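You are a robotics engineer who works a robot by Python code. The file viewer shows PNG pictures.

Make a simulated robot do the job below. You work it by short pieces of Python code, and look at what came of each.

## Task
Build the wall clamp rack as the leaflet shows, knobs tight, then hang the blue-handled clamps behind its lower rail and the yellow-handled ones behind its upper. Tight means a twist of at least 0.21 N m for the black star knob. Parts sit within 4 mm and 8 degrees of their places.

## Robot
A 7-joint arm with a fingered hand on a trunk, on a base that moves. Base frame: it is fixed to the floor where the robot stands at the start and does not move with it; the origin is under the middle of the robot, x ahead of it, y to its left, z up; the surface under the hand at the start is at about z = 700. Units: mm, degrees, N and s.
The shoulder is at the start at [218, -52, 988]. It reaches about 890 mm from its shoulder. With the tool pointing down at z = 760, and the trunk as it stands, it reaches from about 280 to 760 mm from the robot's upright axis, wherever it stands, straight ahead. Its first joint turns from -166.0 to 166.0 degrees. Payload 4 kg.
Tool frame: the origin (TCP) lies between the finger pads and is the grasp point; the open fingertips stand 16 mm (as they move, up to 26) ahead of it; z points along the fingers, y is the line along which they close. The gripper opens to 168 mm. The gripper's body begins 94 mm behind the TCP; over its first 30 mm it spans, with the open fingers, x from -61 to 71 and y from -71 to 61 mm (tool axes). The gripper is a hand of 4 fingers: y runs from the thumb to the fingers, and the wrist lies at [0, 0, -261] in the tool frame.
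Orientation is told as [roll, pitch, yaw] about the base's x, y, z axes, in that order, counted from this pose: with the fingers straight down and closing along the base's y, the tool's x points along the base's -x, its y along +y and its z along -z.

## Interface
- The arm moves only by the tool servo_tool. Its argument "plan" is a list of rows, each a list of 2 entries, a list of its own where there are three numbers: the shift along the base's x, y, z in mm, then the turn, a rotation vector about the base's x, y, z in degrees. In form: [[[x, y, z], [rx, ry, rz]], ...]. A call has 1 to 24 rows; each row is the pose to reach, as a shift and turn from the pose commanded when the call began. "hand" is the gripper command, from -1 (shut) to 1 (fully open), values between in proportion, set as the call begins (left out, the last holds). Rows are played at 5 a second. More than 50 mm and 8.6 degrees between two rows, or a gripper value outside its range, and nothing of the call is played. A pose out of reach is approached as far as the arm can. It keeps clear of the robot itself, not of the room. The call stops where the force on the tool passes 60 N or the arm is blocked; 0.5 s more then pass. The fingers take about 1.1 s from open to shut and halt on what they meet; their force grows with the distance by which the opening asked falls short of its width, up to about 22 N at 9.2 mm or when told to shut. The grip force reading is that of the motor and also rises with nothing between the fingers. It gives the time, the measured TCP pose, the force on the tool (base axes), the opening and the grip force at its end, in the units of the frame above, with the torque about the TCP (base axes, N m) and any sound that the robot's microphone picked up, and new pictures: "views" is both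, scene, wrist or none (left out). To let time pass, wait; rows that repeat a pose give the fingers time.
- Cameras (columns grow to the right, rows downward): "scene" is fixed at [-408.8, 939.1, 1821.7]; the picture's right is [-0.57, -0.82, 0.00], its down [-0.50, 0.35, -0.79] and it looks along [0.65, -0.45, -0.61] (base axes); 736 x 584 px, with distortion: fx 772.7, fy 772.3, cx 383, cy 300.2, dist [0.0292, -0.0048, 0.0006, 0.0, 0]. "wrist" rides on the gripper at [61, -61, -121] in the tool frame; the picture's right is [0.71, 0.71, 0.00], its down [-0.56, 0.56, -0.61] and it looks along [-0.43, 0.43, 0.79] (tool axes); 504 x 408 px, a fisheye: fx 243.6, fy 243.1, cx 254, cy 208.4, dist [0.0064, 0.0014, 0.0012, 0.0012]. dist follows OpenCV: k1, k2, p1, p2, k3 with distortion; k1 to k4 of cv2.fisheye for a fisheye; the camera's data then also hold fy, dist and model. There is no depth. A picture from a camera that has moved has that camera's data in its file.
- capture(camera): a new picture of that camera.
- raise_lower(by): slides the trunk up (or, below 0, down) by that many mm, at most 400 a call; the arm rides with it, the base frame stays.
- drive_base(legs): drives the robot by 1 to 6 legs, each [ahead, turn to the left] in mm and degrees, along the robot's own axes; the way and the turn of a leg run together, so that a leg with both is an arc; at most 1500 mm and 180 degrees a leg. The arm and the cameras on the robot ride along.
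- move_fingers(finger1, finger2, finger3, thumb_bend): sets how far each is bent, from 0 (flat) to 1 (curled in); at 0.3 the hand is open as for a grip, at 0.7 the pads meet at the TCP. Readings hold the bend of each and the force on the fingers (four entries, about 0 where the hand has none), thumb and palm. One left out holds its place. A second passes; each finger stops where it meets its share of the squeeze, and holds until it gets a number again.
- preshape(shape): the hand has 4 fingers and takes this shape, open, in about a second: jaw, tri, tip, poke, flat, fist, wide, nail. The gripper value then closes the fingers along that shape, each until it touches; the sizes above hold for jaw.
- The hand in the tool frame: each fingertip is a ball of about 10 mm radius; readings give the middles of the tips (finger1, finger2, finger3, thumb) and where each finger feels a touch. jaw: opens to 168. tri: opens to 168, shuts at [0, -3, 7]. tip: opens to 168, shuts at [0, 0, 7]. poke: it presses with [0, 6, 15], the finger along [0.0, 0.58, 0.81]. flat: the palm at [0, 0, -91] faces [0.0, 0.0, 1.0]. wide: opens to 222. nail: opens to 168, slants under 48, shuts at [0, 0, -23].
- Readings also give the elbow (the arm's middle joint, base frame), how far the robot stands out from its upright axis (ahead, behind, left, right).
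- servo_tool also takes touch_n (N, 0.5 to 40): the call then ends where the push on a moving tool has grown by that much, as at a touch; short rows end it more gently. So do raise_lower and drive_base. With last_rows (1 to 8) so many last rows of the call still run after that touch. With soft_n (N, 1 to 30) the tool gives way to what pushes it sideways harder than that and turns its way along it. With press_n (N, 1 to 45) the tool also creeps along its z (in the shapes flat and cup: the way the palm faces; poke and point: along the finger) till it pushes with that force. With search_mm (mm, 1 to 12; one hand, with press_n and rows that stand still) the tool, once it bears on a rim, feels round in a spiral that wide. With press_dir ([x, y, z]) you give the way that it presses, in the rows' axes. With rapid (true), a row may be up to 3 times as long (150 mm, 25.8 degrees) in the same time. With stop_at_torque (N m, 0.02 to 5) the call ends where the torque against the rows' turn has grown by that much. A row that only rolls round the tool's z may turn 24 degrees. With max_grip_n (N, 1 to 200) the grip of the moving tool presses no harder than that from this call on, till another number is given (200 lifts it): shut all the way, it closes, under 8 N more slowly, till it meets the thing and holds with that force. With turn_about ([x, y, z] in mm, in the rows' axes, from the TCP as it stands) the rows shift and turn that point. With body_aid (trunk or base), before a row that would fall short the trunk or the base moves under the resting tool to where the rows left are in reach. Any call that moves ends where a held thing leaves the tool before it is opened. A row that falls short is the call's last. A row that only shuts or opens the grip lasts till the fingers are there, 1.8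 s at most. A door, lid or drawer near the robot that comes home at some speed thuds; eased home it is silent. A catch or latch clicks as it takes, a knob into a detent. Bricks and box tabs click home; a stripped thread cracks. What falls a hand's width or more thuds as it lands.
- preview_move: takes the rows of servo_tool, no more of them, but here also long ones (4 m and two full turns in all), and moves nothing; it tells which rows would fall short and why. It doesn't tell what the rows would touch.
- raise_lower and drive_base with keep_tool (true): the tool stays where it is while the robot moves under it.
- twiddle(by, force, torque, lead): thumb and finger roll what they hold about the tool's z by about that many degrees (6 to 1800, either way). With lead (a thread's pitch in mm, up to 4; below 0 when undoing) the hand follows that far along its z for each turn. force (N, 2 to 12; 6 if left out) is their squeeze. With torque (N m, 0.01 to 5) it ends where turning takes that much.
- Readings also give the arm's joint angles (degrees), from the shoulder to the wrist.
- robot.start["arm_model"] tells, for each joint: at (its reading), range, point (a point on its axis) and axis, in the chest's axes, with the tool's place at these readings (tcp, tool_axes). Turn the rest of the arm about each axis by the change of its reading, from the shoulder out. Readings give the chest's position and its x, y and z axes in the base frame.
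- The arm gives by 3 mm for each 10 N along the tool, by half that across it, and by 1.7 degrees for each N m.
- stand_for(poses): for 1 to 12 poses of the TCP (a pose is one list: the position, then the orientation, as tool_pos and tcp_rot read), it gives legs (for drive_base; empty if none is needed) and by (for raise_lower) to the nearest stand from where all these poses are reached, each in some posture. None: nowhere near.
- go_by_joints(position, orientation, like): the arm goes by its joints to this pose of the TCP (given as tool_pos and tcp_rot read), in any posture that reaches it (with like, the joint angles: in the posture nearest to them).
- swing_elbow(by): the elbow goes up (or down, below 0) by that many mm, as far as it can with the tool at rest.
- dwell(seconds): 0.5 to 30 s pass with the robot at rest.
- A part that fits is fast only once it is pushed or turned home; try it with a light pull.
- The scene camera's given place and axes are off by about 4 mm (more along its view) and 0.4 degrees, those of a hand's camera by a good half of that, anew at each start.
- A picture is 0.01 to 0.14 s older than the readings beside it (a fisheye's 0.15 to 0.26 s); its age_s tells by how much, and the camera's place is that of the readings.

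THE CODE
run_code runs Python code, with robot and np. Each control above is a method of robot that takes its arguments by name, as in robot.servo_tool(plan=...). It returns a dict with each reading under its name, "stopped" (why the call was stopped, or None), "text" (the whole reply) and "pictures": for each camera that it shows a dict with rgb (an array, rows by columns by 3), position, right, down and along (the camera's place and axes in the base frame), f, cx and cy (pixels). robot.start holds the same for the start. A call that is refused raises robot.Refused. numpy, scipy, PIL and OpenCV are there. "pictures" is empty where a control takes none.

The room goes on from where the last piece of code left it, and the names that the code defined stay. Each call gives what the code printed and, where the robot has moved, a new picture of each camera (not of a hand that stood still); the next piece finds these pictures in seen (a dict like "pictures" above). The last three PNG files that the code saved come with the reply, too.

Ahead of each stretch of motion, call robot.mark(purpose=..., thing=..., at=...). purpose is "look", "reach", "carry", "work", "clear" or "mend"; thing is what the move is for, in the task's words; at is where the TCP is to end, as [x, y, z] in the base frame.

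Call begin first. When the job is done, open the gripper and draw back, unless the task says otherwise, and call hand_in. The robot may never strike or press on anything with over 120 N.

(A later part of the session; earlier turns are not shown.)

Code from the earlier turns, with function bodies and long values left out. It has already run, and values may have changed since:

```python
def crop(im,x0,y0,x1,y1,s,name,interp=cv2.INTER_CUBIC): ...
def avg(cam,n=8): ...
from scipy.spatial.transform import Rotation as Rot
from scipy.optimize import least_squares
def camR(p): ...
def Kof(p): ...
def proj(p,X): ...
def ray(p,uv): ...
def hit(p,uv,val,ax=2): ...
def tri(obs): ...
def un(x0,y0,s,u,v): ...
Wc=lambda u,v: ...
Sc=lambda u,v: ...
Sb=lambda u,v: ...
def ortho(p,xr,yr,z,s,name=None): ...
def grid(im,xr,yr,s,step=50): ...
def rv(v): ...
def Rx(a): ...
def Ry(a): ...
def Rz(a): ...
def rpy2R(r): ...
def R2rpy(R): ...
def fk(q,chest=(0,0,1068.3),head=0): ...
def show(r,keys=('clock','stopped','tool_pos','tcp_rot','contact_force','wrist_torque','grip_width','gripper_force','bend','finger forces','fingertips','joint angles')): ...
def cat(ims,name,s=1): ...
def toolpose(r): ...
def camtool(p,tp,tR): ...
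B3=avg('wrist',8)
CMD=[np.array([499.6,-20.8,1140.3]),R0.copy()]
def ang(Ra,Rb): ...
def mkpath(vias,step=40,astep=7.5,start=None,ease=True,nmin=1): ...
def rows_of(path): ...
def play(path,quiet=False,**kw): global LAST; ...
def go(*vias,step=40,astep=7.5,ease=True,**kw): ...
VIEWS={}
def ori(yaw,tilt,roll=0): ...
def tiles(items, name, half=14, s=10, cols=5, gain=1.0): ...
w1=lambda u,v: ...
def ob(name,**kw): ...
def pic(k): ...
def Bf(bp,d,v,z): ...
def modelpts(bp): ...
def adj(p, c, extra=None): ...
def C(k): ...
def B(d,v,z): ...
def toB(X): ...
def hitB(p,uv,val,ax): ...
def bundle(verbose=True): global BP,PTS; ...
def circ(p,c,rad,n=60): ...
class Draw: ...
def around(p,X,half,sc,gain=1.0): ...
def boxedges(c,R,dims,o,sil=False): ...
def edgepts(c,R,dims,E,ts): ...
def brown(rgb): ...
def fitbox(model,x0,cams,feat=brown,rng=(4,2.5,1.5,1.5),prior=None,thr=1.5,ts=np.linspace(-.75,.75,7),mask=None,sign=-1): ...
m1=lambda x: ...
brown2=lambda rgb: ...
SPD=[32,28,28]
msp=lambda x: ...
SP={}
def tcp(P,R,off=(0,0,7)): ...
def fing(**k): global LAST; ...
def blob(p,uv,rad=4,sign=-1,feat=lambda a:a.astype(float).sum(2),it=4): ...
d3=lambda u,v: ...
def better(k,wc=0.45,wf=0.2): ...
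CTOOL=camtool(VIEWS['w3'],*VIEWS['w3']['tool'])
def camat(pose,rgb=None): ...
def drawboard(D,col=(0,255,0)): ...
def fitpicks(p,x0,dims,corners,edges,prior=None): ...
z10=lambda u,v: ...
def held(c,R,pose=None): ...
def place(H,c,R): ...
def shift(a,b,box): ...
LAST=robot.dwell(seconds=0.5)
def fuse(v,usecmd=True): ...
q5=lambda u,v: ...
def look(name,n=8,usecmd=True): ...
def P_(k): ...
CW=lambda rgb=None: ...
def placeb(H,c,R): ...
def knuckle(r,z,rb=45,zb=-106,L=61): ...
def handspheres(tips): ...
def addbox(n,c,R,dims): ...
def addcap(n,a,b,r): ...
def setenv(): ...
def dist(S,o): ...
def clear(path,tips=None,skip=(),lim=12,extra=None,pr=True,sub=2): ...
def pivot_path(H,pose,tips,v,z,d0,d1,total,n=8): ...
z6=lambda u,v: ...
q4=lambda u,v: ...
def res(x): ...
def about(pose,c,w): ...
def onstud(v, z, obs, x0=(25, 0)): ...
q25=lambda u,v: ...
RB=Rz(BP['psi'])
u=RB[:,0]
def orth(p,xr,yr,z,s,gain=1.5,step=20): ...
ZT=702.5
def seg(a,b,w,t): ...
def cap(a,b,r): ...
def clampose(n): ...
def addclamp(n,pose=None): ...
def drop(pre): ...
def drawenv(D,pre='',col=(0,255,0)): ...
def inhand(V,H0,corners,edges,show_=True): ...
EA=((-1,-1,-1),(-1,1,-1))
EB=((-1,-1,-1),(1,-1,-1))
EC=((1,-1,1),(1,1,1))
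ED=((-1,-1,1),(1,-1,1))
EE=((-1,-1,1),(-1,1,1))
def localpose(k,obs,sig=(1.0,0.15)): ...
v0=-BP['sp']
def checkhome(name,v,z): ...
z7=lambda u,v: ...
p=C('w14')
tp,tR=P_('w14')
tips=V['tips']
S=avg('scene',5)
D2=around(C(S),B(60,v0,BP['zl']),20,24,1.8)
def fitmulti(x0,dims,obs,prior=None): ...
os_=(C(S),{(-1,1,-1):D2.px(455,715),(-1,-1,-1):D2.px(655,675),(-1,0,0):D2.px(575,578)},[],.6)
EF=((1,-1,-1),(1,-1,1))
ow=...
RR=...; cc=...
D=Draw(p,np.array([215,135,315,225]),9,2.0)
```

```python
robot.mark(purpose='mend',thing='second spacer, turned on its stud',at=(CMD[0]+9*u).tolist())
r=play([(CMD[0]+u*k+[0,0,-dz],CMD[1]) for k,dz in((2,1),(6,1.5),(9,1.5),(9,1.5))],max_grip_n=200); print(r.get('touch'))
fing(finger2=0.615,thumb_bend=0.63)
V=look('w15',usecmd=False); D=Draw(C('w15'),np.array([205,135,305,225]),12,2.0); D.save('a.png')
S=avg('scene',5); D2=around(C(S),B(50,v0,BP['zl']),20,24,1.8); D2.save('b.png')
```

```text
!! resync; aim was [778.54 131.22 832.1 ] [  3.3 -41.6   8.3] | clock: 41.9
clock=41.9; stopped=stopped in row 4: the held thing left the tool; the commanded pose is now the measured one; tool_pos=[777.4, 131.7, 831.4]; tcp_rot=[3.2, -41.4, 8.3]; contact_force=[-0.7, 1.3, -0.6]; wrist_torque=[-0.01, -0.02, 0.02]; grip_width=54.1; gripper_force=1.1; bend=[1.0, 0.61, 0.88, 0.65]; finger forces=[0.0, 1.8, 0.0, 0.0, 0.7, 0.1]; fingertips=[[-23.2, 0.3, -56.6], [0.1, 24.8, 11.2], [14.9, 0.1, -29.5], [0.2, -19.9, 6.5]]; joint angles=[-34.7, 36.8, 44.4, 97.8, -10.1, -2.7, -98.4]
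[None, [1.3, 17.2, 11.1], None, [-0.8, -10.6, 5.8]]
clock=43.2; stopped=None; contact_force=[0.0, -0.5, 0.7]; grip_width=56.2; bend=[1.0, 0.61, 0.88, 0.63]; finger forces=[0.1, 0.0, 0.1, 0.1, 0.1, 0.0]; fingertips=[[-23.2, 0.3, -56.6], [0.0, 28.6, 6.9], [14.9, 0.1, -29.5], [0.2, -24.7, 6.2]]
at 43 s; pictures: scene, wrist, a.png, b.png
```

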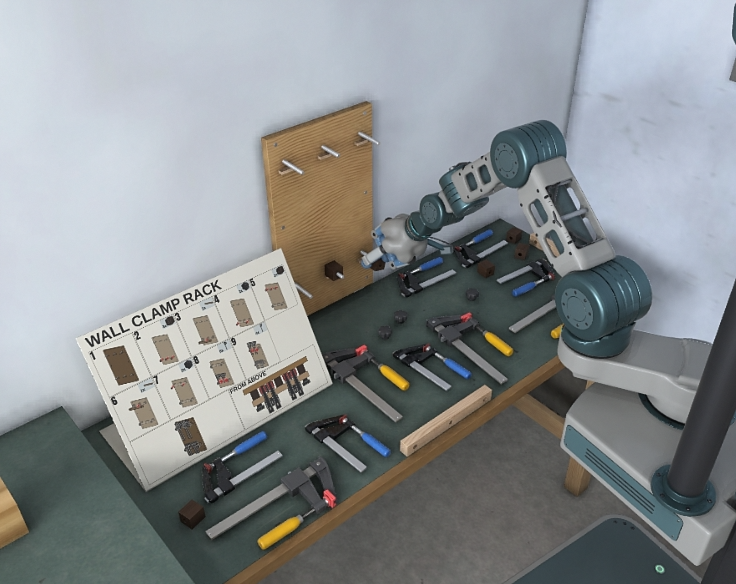

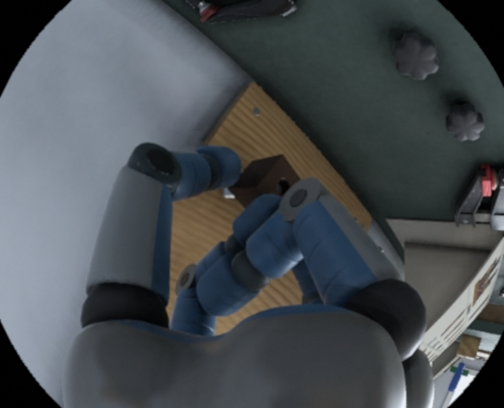

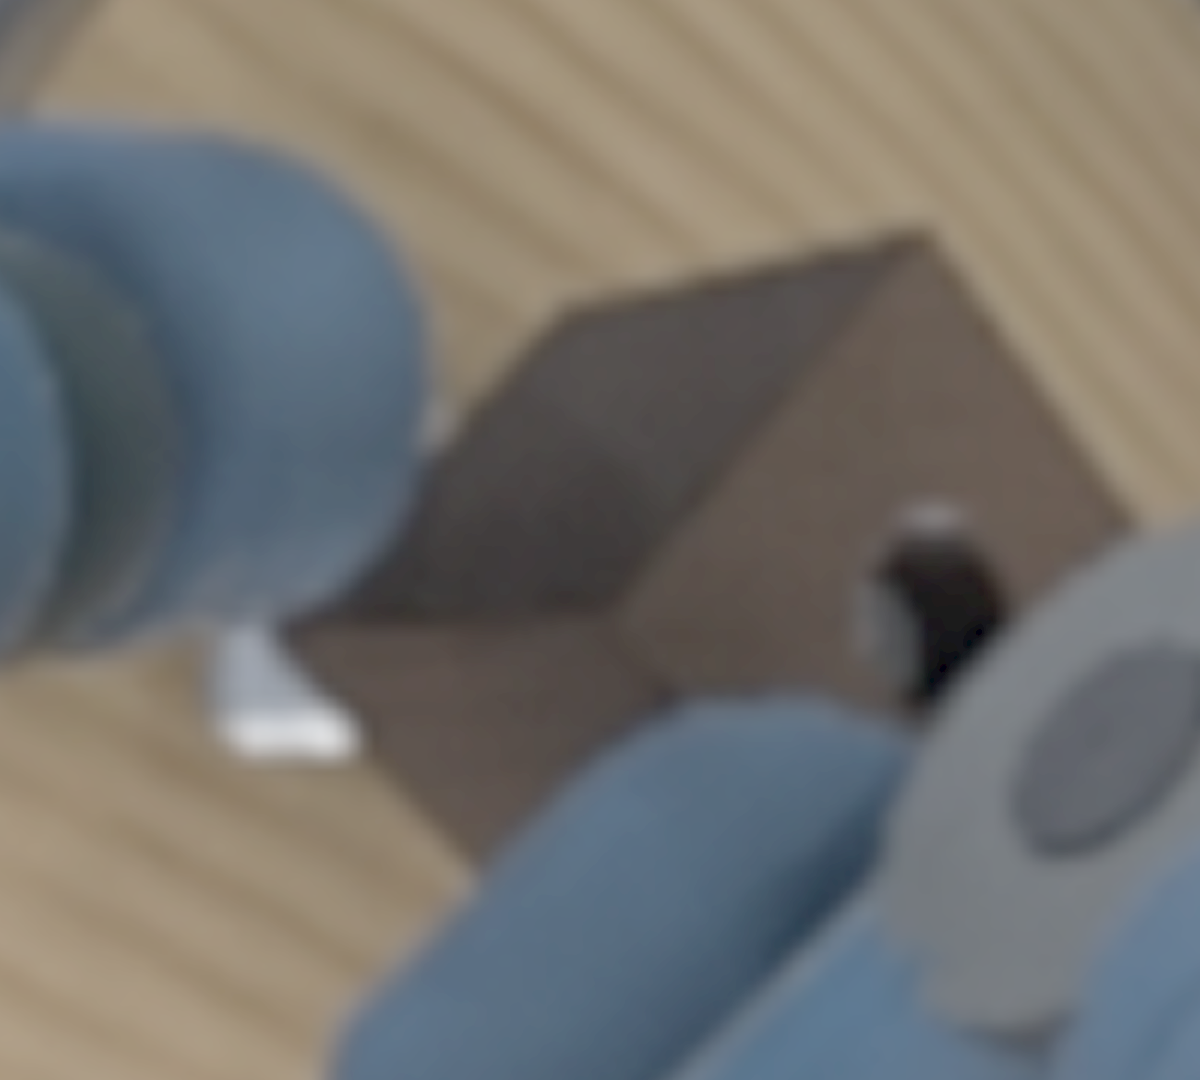

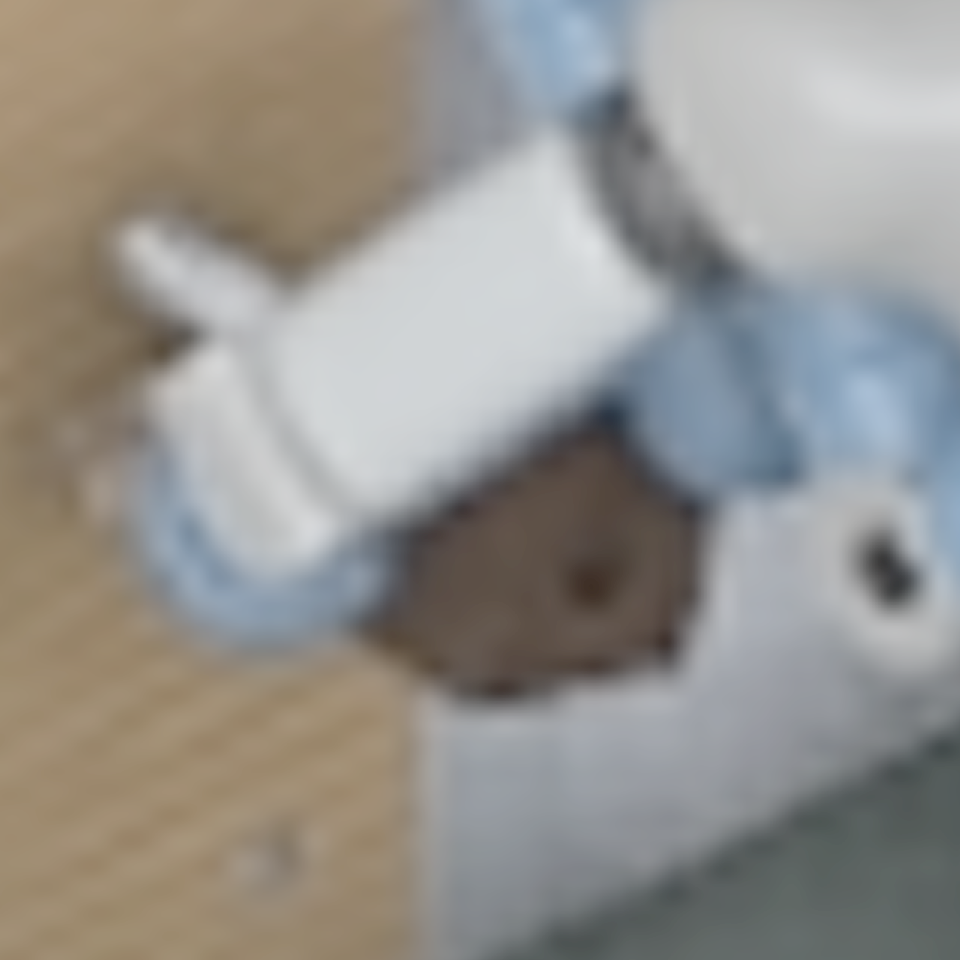

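```python
tp,tR=localpose('w15',{'scrBR':blob(V,(256,110),5,1,lambda a:a[...,2].astype(float)-a[...,0])},sig=(0.7,0.1)); p=C('w15'); print(tp-CMD[0])
ow=(p,{(-1,-1,-1):D.px(930,232),(1,-1,-1):D.px(563,310),(-1,-1,1):D.px(612,620),(1,-1,1):D.px(280,628),(-1,0,0):D.px(935,622)},[(EA,D.px(1135,525)),(EC,D.px(480,870)),(EE,D.px(675,700))],.5)
os_=(C(S),{(-1,1,-1):D2.px(470,710),(-1,-1,-1):D2.px(675,665),(-1,0,0):D2.px(592,582)},[],.6)
for ob_ in([ow],[ow,os_]):
    cc,RR,f=fitmulti((B(50,v0,BP['zl']),RB@Rx(20)),SPD,ob_)
    print(toB(cc)-[0,v0,BP['zl']],np.degrees(Rot.from_matrix(RB.T@RR).as_rotvec()),f)
D=Draw(p,np.array([205,135,305,225]),9,2.0); D.box3(cc,RR,SPD); drawboard(D); D.save('a.png')
```

```text
local [ 0.07  0.04  0.11  0.01 -0.01  0.  ] [-0.05  0.09]
[0.38 0.33 0.07]
[48.44  2.2  -3.32] [11.28  1.25 -0.57] [-0.17  0.24  0.82 -0.99  0.06 -0.38 -0.79  1.22 -0.21  0.23 -0.46  0.33  0.55]
[50.54  1.08 -2.27] [11.49  1.39 -0.07] [ 0.46 -0.67  1.08 -1.2  -0.69 -0.4  -1.57  1.62  0.42  0.45  0.68 -0.49  0.01 -1.64  1.36 -0.47  0.18 -0.97 -1.1 ]
at 43 s; pictures: a.png
```

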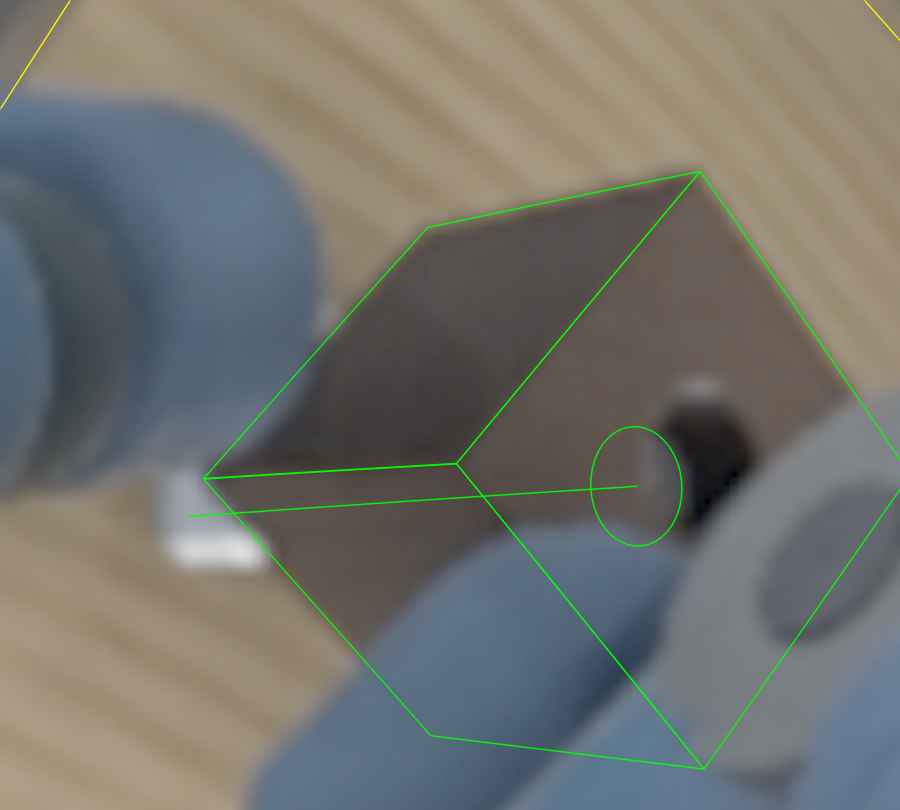

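```python
Rs=RB@Rx(11.4); cs=B(50.5,v0+0.5,BP['zl']-1.5)
Rt=Rs@ori(0,41); H=held(cs,Rs,tcp(cs+Rs@np.array([-5,-1.5,0]),Rt))
BIAS=np.array([.3,.3,0])
path=mkpath([placeb(H,cs,Rs)],step=8,astep=4); clear(path)
r=play(path)
r=fing(finger2=0.7,thumb_bend=0.66); print(r.get('touch'))
V=look('w16',usecmd=False); D=Draw(CW(V['rgb']),np.array([200,130,320,240]),10,1.8); D.box3(*H,SPD); D.save('a.png')
```

```text
clear {}
clock=44.3; stopped=None; tool_pos=[770.4, 132.0, 827.7]; tcp_rot=[15.0, -40.0, -3.3]; contact_force=[0.3, 0.3, 0.1]; wrist_torque=[0.0, -0.01, -0.02]; grip_width=56.3; gripper_force=0.1; bend=[1.0, 0.61, 0.88, 0.63]; finger forces=[0.1, 0.0, 0.1, 0.1, 0.0, 0.0]; fingertips=[[-23.2, 0.3, -56.6], [0.0, 27.8, 7.6], [14.9, 0.1, -29.5], [0.2, -24.7, 6.2]]; joint angles=[-33.0, 38.2, 45.0, 99.4, -16.3, -3.8, -92.6]
  err [-0.44 -0.31  2.55] [ 0.03  0.02 -0.01]
clock=45.5; stopped=None; contact_force=[1.6, -1.9, 2.4]; grip_width=52.8; bend=[1.0, 0.61, 0.88, 0.66]; finger forces=[0.0, 3.1, 0.0, 0.0, 4.7, 0.0]; fingertips=[[-23.2, 0.3, -56.6], [0.1, 26.5, 11.4], [14.9, 0.1, -29.5], [-0.4, -16.3, 6.0]]
[None, [0.3, 17.9, 11.6], None, [0.1, -8.7, 6.5]]
at 46 s; pictures: scene, wrist, a.png
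```

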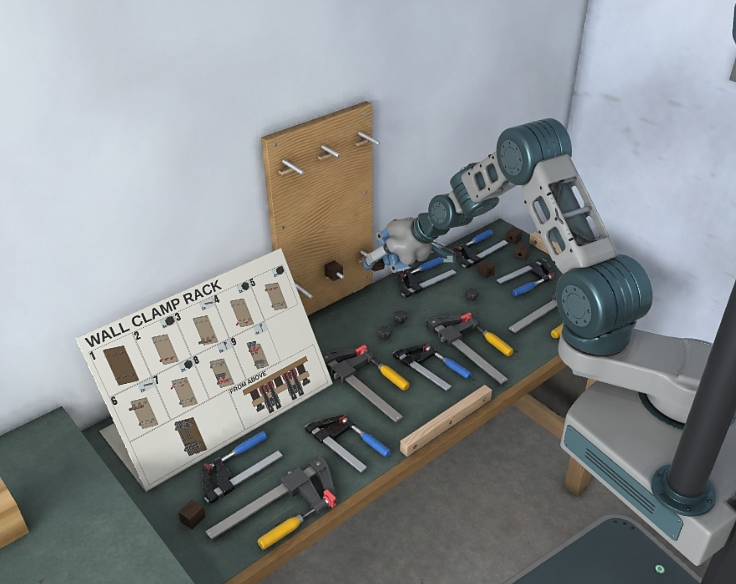

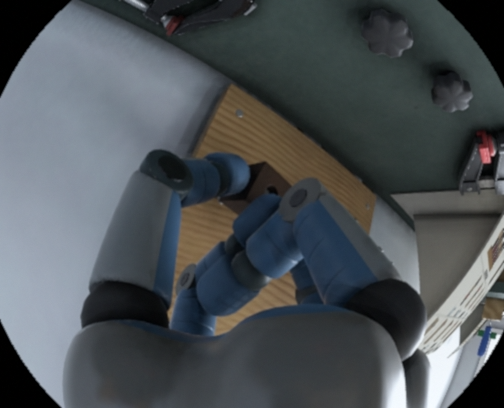

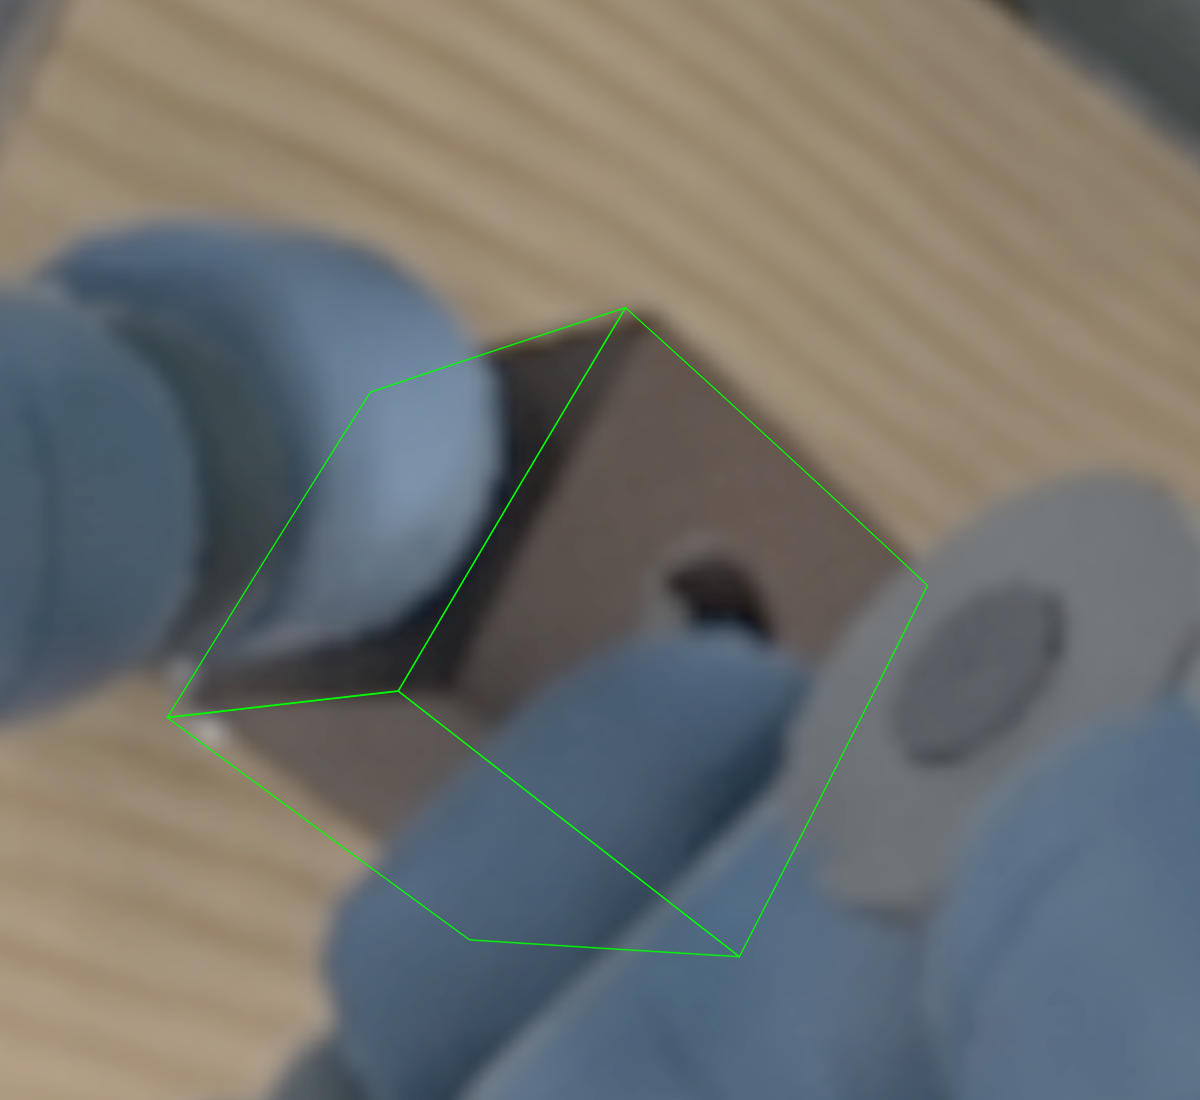

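```python
H=inhand(V,H,{(-1,-1,-1):(645,305),(-1,-1,1):(448,695),(1,-1,1):(190,705)},[(EA,(915,560)),(EB,(492,357)),(EC,(385,840))])
scr=lambda V,uv,r=5:blob(V,uv,r,1,lambda a:a[...,2].astype(float)-a[...,0])
tp,tR=localpose('w16',{'scrBR':scr(V,(240,114))},sig=(0.8,0.1)); print('real-cmd',tp-CMD[0])
c=tp+tR@H[0]; w=np.degrees(Rot.from_matrix(RB.T@tR@H[1]).as_rotvec()); print(toB(c)-[0,v0,BP['zl']],w)
```

```text
in hand [-5.03  4.18 16.1 ] turn [-2.58 -0.72 -3.53] res [ 0.05  1.87 -0.06 -0.74  0.47  0.37  0.37 -1.53 -0.41 -0.4 ] sd [0.43 0.33 0.86 0.73 0.54 0.43]
local [-0.06  0.8   0.43  0.04 -0.02  0.04] [0.28 0.45]
real-cmd [-0.33 -0.51  1.63]
[46.44  3.1  -2.82] [ 8.85 -0.43 -3.59]
at 46 s; pictures: a.png
```

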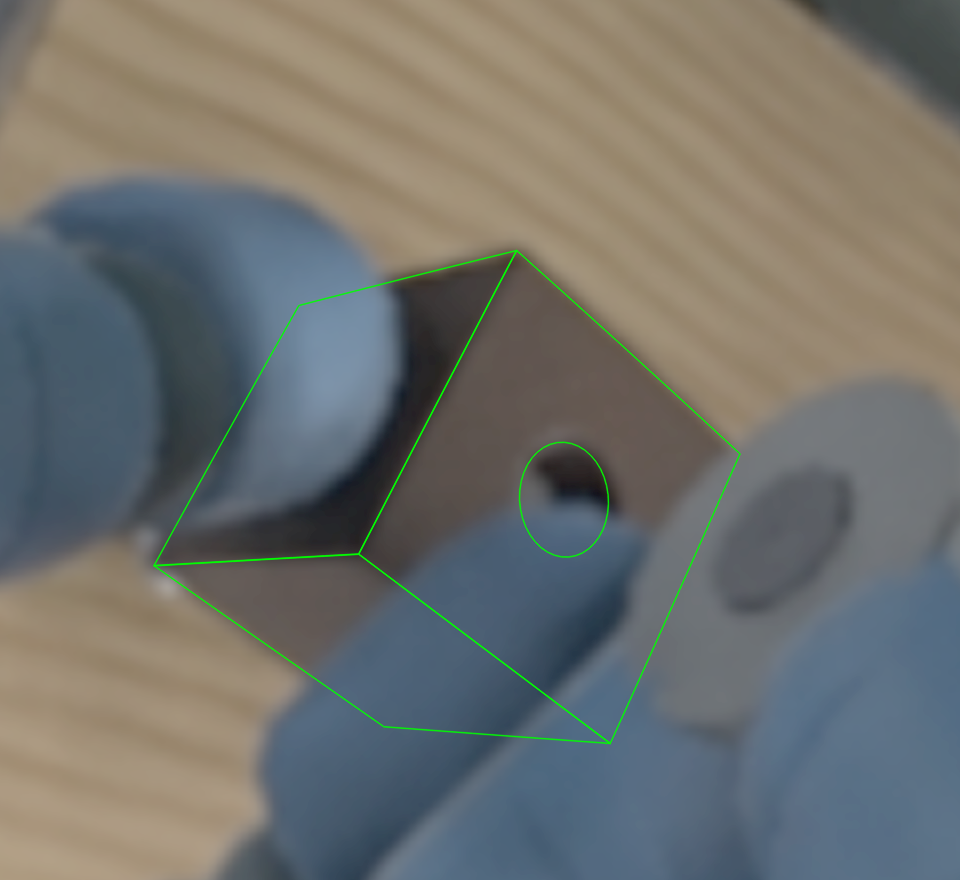

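```python
SPD=[31.5,27.2,27.2]
c0=B(50,v0,BP['zl']-1); st=(CMD[0].copy(),CMD[1].copy()); path=[]
for t,k in((.35,1),(.7,3),(1,6),(1,11),(1,16),(1,21),(1,25),(1,28),(1,31),(1,33),(1,35),(1,37)):
    p_,R_=about(st,c0,-9*t*u+np.array([0,0,2*t])); path.append((p_+u*k+np.array([0,0,2.0*t])-RB[:,1]*0.8*t,R_))
clear(path[:10])
robot.mark(purpose='work',thing='second spacer, push home',at=path[9][0].tolist())
r=play(path,touch_n=3); print(r.get('touch'))
H=(H[0]*0+H[0]+0.03*(CTOOL['position']-H[0]),H[1])
checkhome('w17',v0,BP['zl'])
```

```text
clear {'studLR': (4.1, 'f4t', 0), 'board': (10.8, 'f2t', 9)}
!! resync; aim was [807.73 136.05 827.48] [  3.17 -40.8    6.39] | clock: 48.0
clock=48.0; stopped=stopped in row 10: the force on the tool changed by as much as was asked; the commanded pose now lies on the row's line, as far along as the tool got; tool_pos=[798.2, 135.9, 828.9]; tcp_rot=[3.1, -40.7, 6.8]; contact_force=[-0.4, -1.4, 0.7]; wrist_torque=[0.02, -0.04, -0.01]; grip_width=52.8; gripper_force=3.7; bend=[1.0, 0.6, 0.88, 0.66]; finger forces=[0.1, 3.3, 0.0, 0.1, 4.8, 0.0]; fingertips=[[-23.2, 0.3, -56.6], [0.1, 26.5, 11.4], [14.9, 0.1, -29.5], [0.1, -16.6, 5.0]]; joint angles=[-33.4, 33.3, 47.8, 91.3, -7.4, 0.6, -95.0]
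[None, [0.2, 19.1, 11.2], None, [0.1, -9.2, 7.9]]
spacer by hand [22.32  0.44 -0.68]
at 48 s; pictures: scene, wrist, a.png
```

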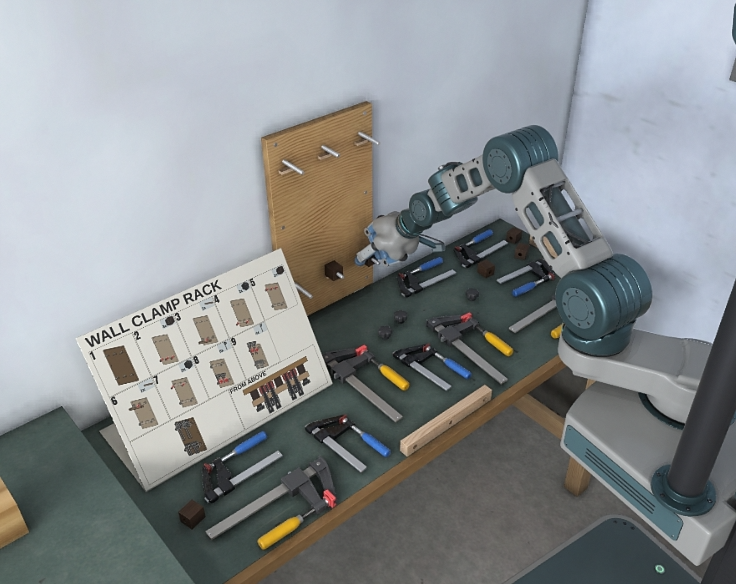

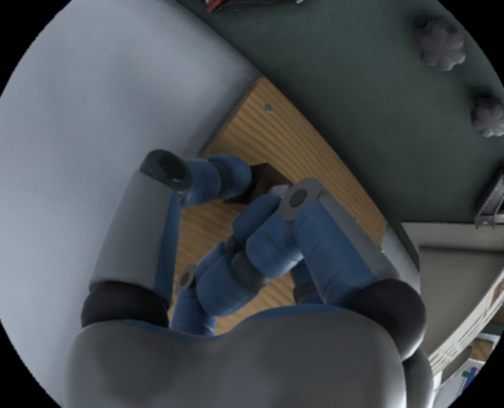

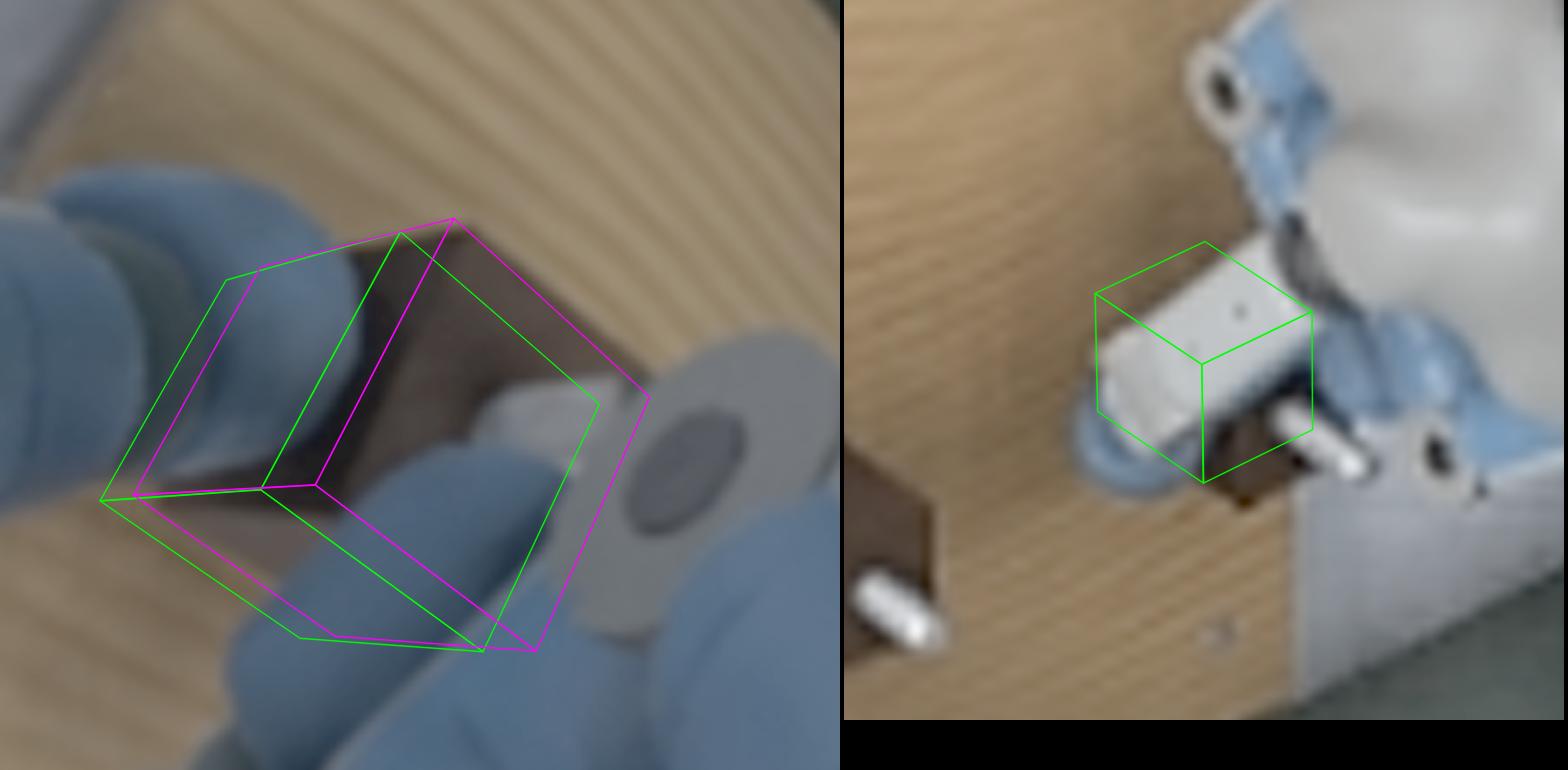

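```python
V=VIEWS['w17']; tp,tR=localpose('w17',{'scrBR':scr(V,(268,107))},sig=(0.8,0.1)); p=C('w17'); print('real-cmd',tp-CMD[0])
ow=(p,{(-1,-1,-1):z7(470,228),(-1,-1,1):z7(335,512),(1,-1,1):z7(160,500)},[(EA,z7(650,375)),(EB,z7(335,255)),(EC,z7(275,572))],.5)
cc,RR,f=fitmulti((B(25,v0,BP['zl']),RB),SPD,[ow],prior=lambda c,R:(toB(c)[1:]-[v0,BP['zl']-.5])/0.8)
print(toB(cc)-[0,v0,BP['zl']],np.degrees(Rot.from_matrix(RB.T@RR).as_rotvec()),f)
print([ (toB(cc+RR@(np.array(k)*np.array(SPD)/2))-[0,v0,BP['zl']]) for k in((1,-1,-1),(1,1,-1))])
tips=V['tips']; print(toB(tp+tips@tR.T)-[0,v0,BP['zl']])
D=Draw(p,np.array([200,130,320,240]),10,1.8); D.box3(cc,RR,SPD); drawboard(D); D.save('a.png')
```

```text
local [-0.1   0.04 -0.08 -0.    0.01  0.  ] [ 0.07 -0.03]
real-cmd [ 0.44 -0.51 -0.93]
[25.59  1.37 -0.71] [-3.36  3.27 -0.7 ] [ 0.6  -0.03 -0.63  0.13 -0.48  0.48  0.56 -0.81 -0.42  1.72 -0.26]
[array([ 10.79, -13.21, -14.36]), array([ 10.51,  13.94, -15.96])]
[[ 51.75  -5.19  64.19]
 [ 26.14  24.74  -1.4 ]
 [ 62.96  -3.97  18.81]
 [ 28.62 -18.65   1.68]]
at 48 s; pictures: a.png
```

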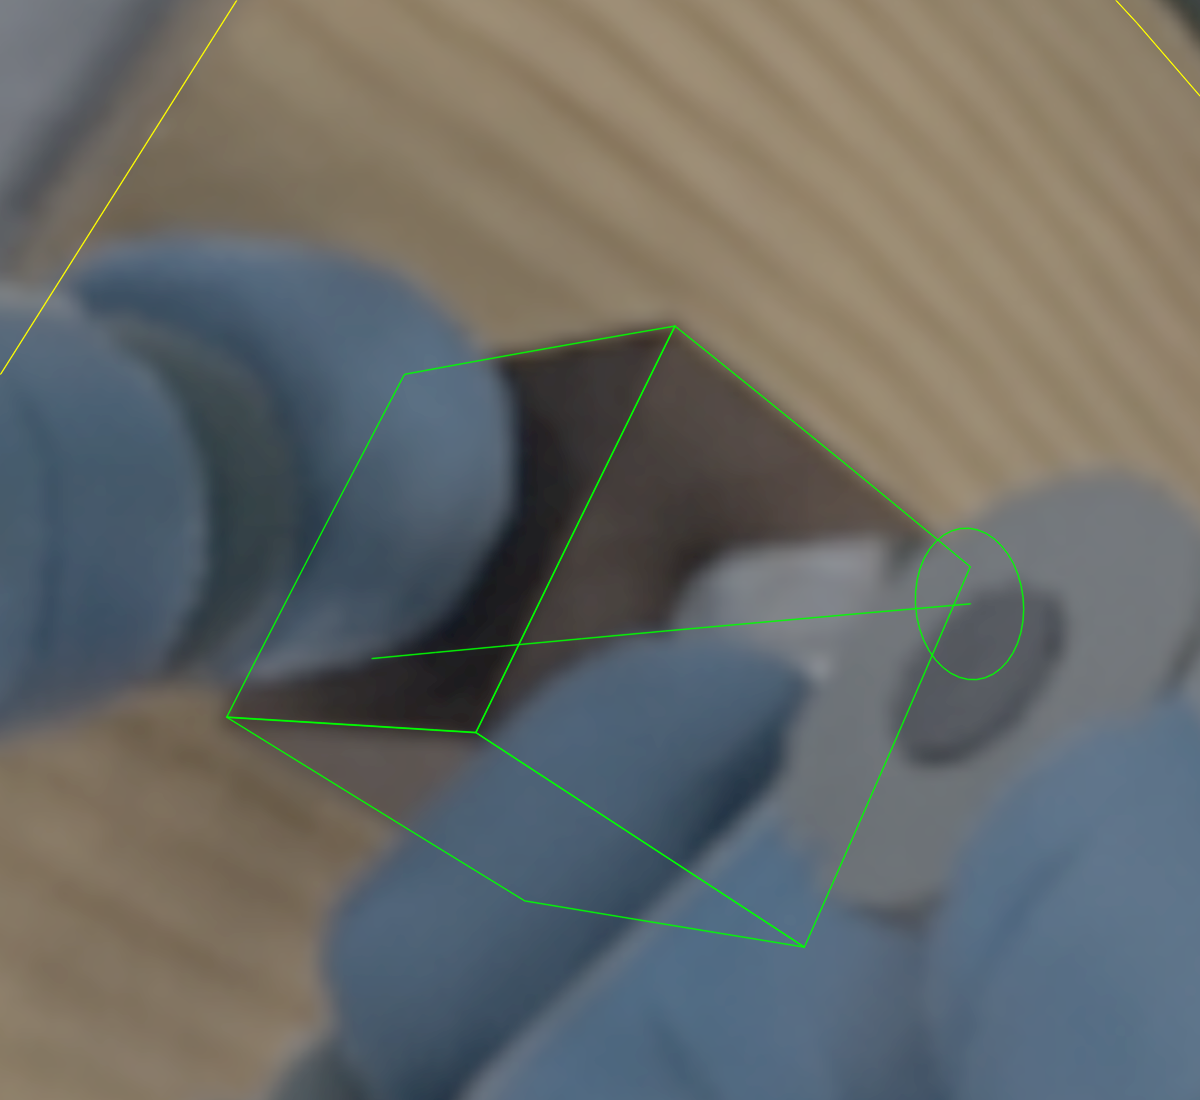

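```python
robot.mark(purpose='mend',thing='second spacer, caught on its ledge',at=(CMD[0]+10*u).tolist())
c0=B(27,v0,BP['zl']); st=(CMD[0].copy(),CMD[1].copy()); path=[]
for t,k in((.3,-2),(.7,-2.5),(1,-2),(1,0),(1,3),(1,6),(1,8),(1,10),(1,11.5),(1,13)):
    p_,R_=about(st,c0,3*t*u-9*t*RB[:,1]); path.append((p_+u*k+np.array([0,0,1.0*t])-RB[:,1]*0.5*t,R_))
clear(path[:8])
r=play(path,touch_n=3); print(r.get('touch'))
checkhome('w18',v0,BP['zl'])
```

```text
clear {'studLR': (1.4, 'f3t', 6), 'board': (6.5, 'f2t', 7)}
!! resync; aim was [810.18 136.41 828.8 ] [  7.64 -49.64   3.57] | clock: 50.9
clock=50.9; stopped=stopped in row 10: the force on the tool changed by as much as was asked; the commanded pose now lies on the row's line, as far along as the tool got; tool_pos=[808.6, 136.5, 827.1]; tcp_rot=[8.2, -49.9, 3.1]; contact_force=[-1.1, -0.4, 0.2]; wrist_torque=[0.0, -0.01, 0.01]; grip_width=52.4; gripper_force=3.7; bend=[1.0, 0.6, 0.88, 0.66]; finger forces=[0.1, 3.7, 0.0, 0.0, 4.1, 0.1]; fingertips=[[-23.2, 0.3, -56.6], [-0.6, 26.6, 11.6], [14.9, 0.1, -29.5], [0.1, -16.6, 5.0]]; joint angles=[-33.3, 35.9, 50.1, 95.6, -12.9, -14.4, -97.1]
[None, [0.2, 19.0, 11.8], None, [0.1, -8.0, 6.3]]
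spacer by hand [11.38  0.95  0.51]
at 51 s; pictures: scene, wrist, a.png
```

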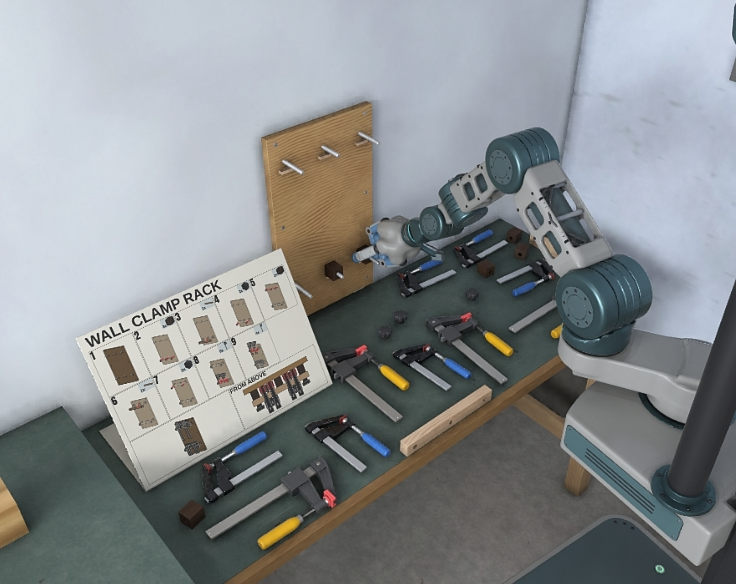

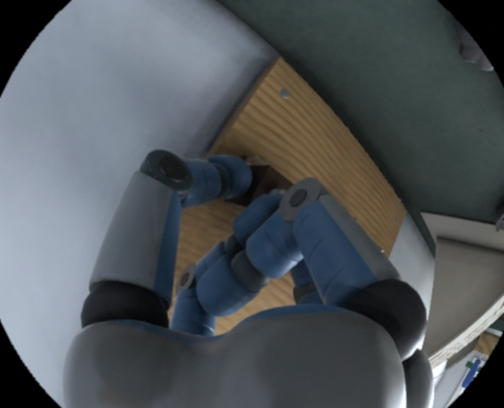

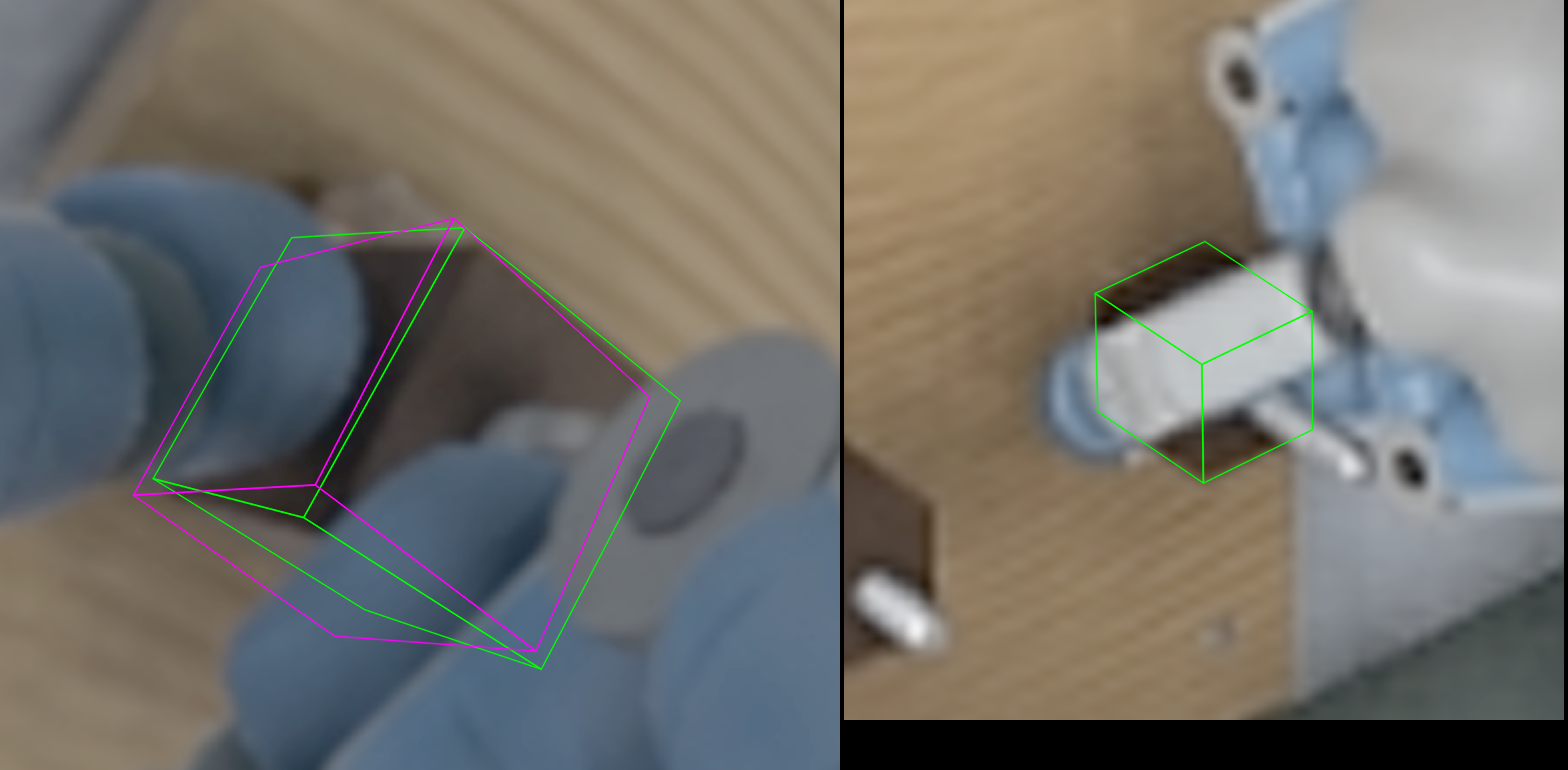

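```python
addbox('S2',B(16,v0,BP['zl']),RB,SPD)
def spgrasp(c,yaw,th=41,tw=7,yoff=5,back=5,up=1):
    Rs=Rz(yaw); R=Rs@ori(0,th)@Rx(-tw); return tcp(np.array(c)+Rs@np.array([-back,0,up]),R,(0,yoff,8.7))
s=SP[3]; G=spgrasp(s[:3],s[3]); Hn=held(s[:3],Rz(s[3]),G)
OPEN=[[-23.2,0,-56.6],[0,33,7],[14.9,0,-29.5],[0,-24,7]]; SHUT=[[-23.2,0,-56.6],[0,26.5,11.5],[14.9,0,-29.5],[0,-16.5,6]]
clear([G],OPEN,skip=('S3',))
clear([place(Hn,B(d,BP['sp'],BP['zl']),RB) for d in(90,80,70,60,50,40,30,16)],SHUT)
clear([place(Hn,B(d,BP['sp'],BP['zl']),RB) for d in(16,30,50,70,90)],OPEN)
robot.mark(purpose='clear',thing='second spacer',at=(CMD[0]-50*u+[0,0,25]).tolist())
fing(finger2=0.59,thumb_bend=0.633)
pre=(G[0]+Rz(s[3])@np.array([-5,0,40]),G[1])
path=mkpath([(CMD[0]-u*14+[0,0,12],CMD[1]),(CMD[0]-u*55+[0,0,25],CMD[1]),tcp(B(140,-280,815),ori(2,44)),pre]); path+=[path[-1]]; clear(path)
robot.mark(purpose='reach',thing='third spacer',at=G[0].tolist())
r=play(path)
V=look('w19'); p=C('w19')
x,n,e=fitbox(lambda x:(np.array(x[:3]),Rz(x[3]),SPD),s,[p,C(B3),C('s')],feat=brown2,prior=lambda x:[(x[2]-ZT-13.6)/1.0]); print(x,n,e,s)
D=Draw(p,np.array([0,0,504,408]),2.5,1.3); D.box3(x[:3],Rz(x[3]),SPD); drawenv(D,'B3',(255,255,0)); D.save('a.png')
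```

```text
clear {'table': (4.1, 'f4t', 0), 'B3bar': (8.0, 'f1k', 0)}
clear {'leaf': (11.6, 'f2k', 2), 'studLL': (7.6, 'f3t', 7), 'board': (10.8, 'f3k', 7)}
clear {'board': (9.8, 'f4t', 0), 'studLL': (7.6, 'f3t', 0), 'leaf': (-0.0, 'f2k', 3)}
clock=52.1; stopped=None; contact_force=[0.1, -0.1, -0.5]; grip_width=55.4; bend=[1.0, 0.57, 0.88, 0.62]; finger forces=[0.0, 0.0, 0.0, 0.0, 0.0, 0.1]; fingertips=[[-23.2, 0.3, -56.6], [0.6, 35.9, 9.2], [14.9, 0.1, -29.5], [-0.3, -23.1, 6.1]]
clear {'S2': (1.2, 'f4t', 0)}
clock=54.8; stopped=None; tool_pos=[711.0, -162.3, 764.9]; tcp_rot=[6.6, -40.7, 0.3]; contact_force=[-0.6, 0.7, -0.6]; wrist_torque=[0.01, 0.01, 0.02]; grip_width=55.4; gripper_force=0.2; bend=[1.0, 0.59, 0.88, 0.62]; finger forces=[0.1, 0.0, 0.0, 0.0, 0.1, 0.0]; fingertips=[[-23.2, 0.3, -56.6], [0.1, 32.6, 6.7], [14.9, 0.1, -29.5], [-0.3, -23.1, 6.1]]; joint angles=[-6.2, 45.5, 53.3, 102.1, -30.2, -4.3, -126.5]
  err [-0.31 -0.4   1.34] [-0.3   0.3  -0.17]
[ 725.11 -156.14  716.19   -0.18] [42, 42, 42] 0.20496086086355728 [ 726.55 -155.82  716.5     0.21]
at 55 s; pictures: scene, wrist, a.png
```

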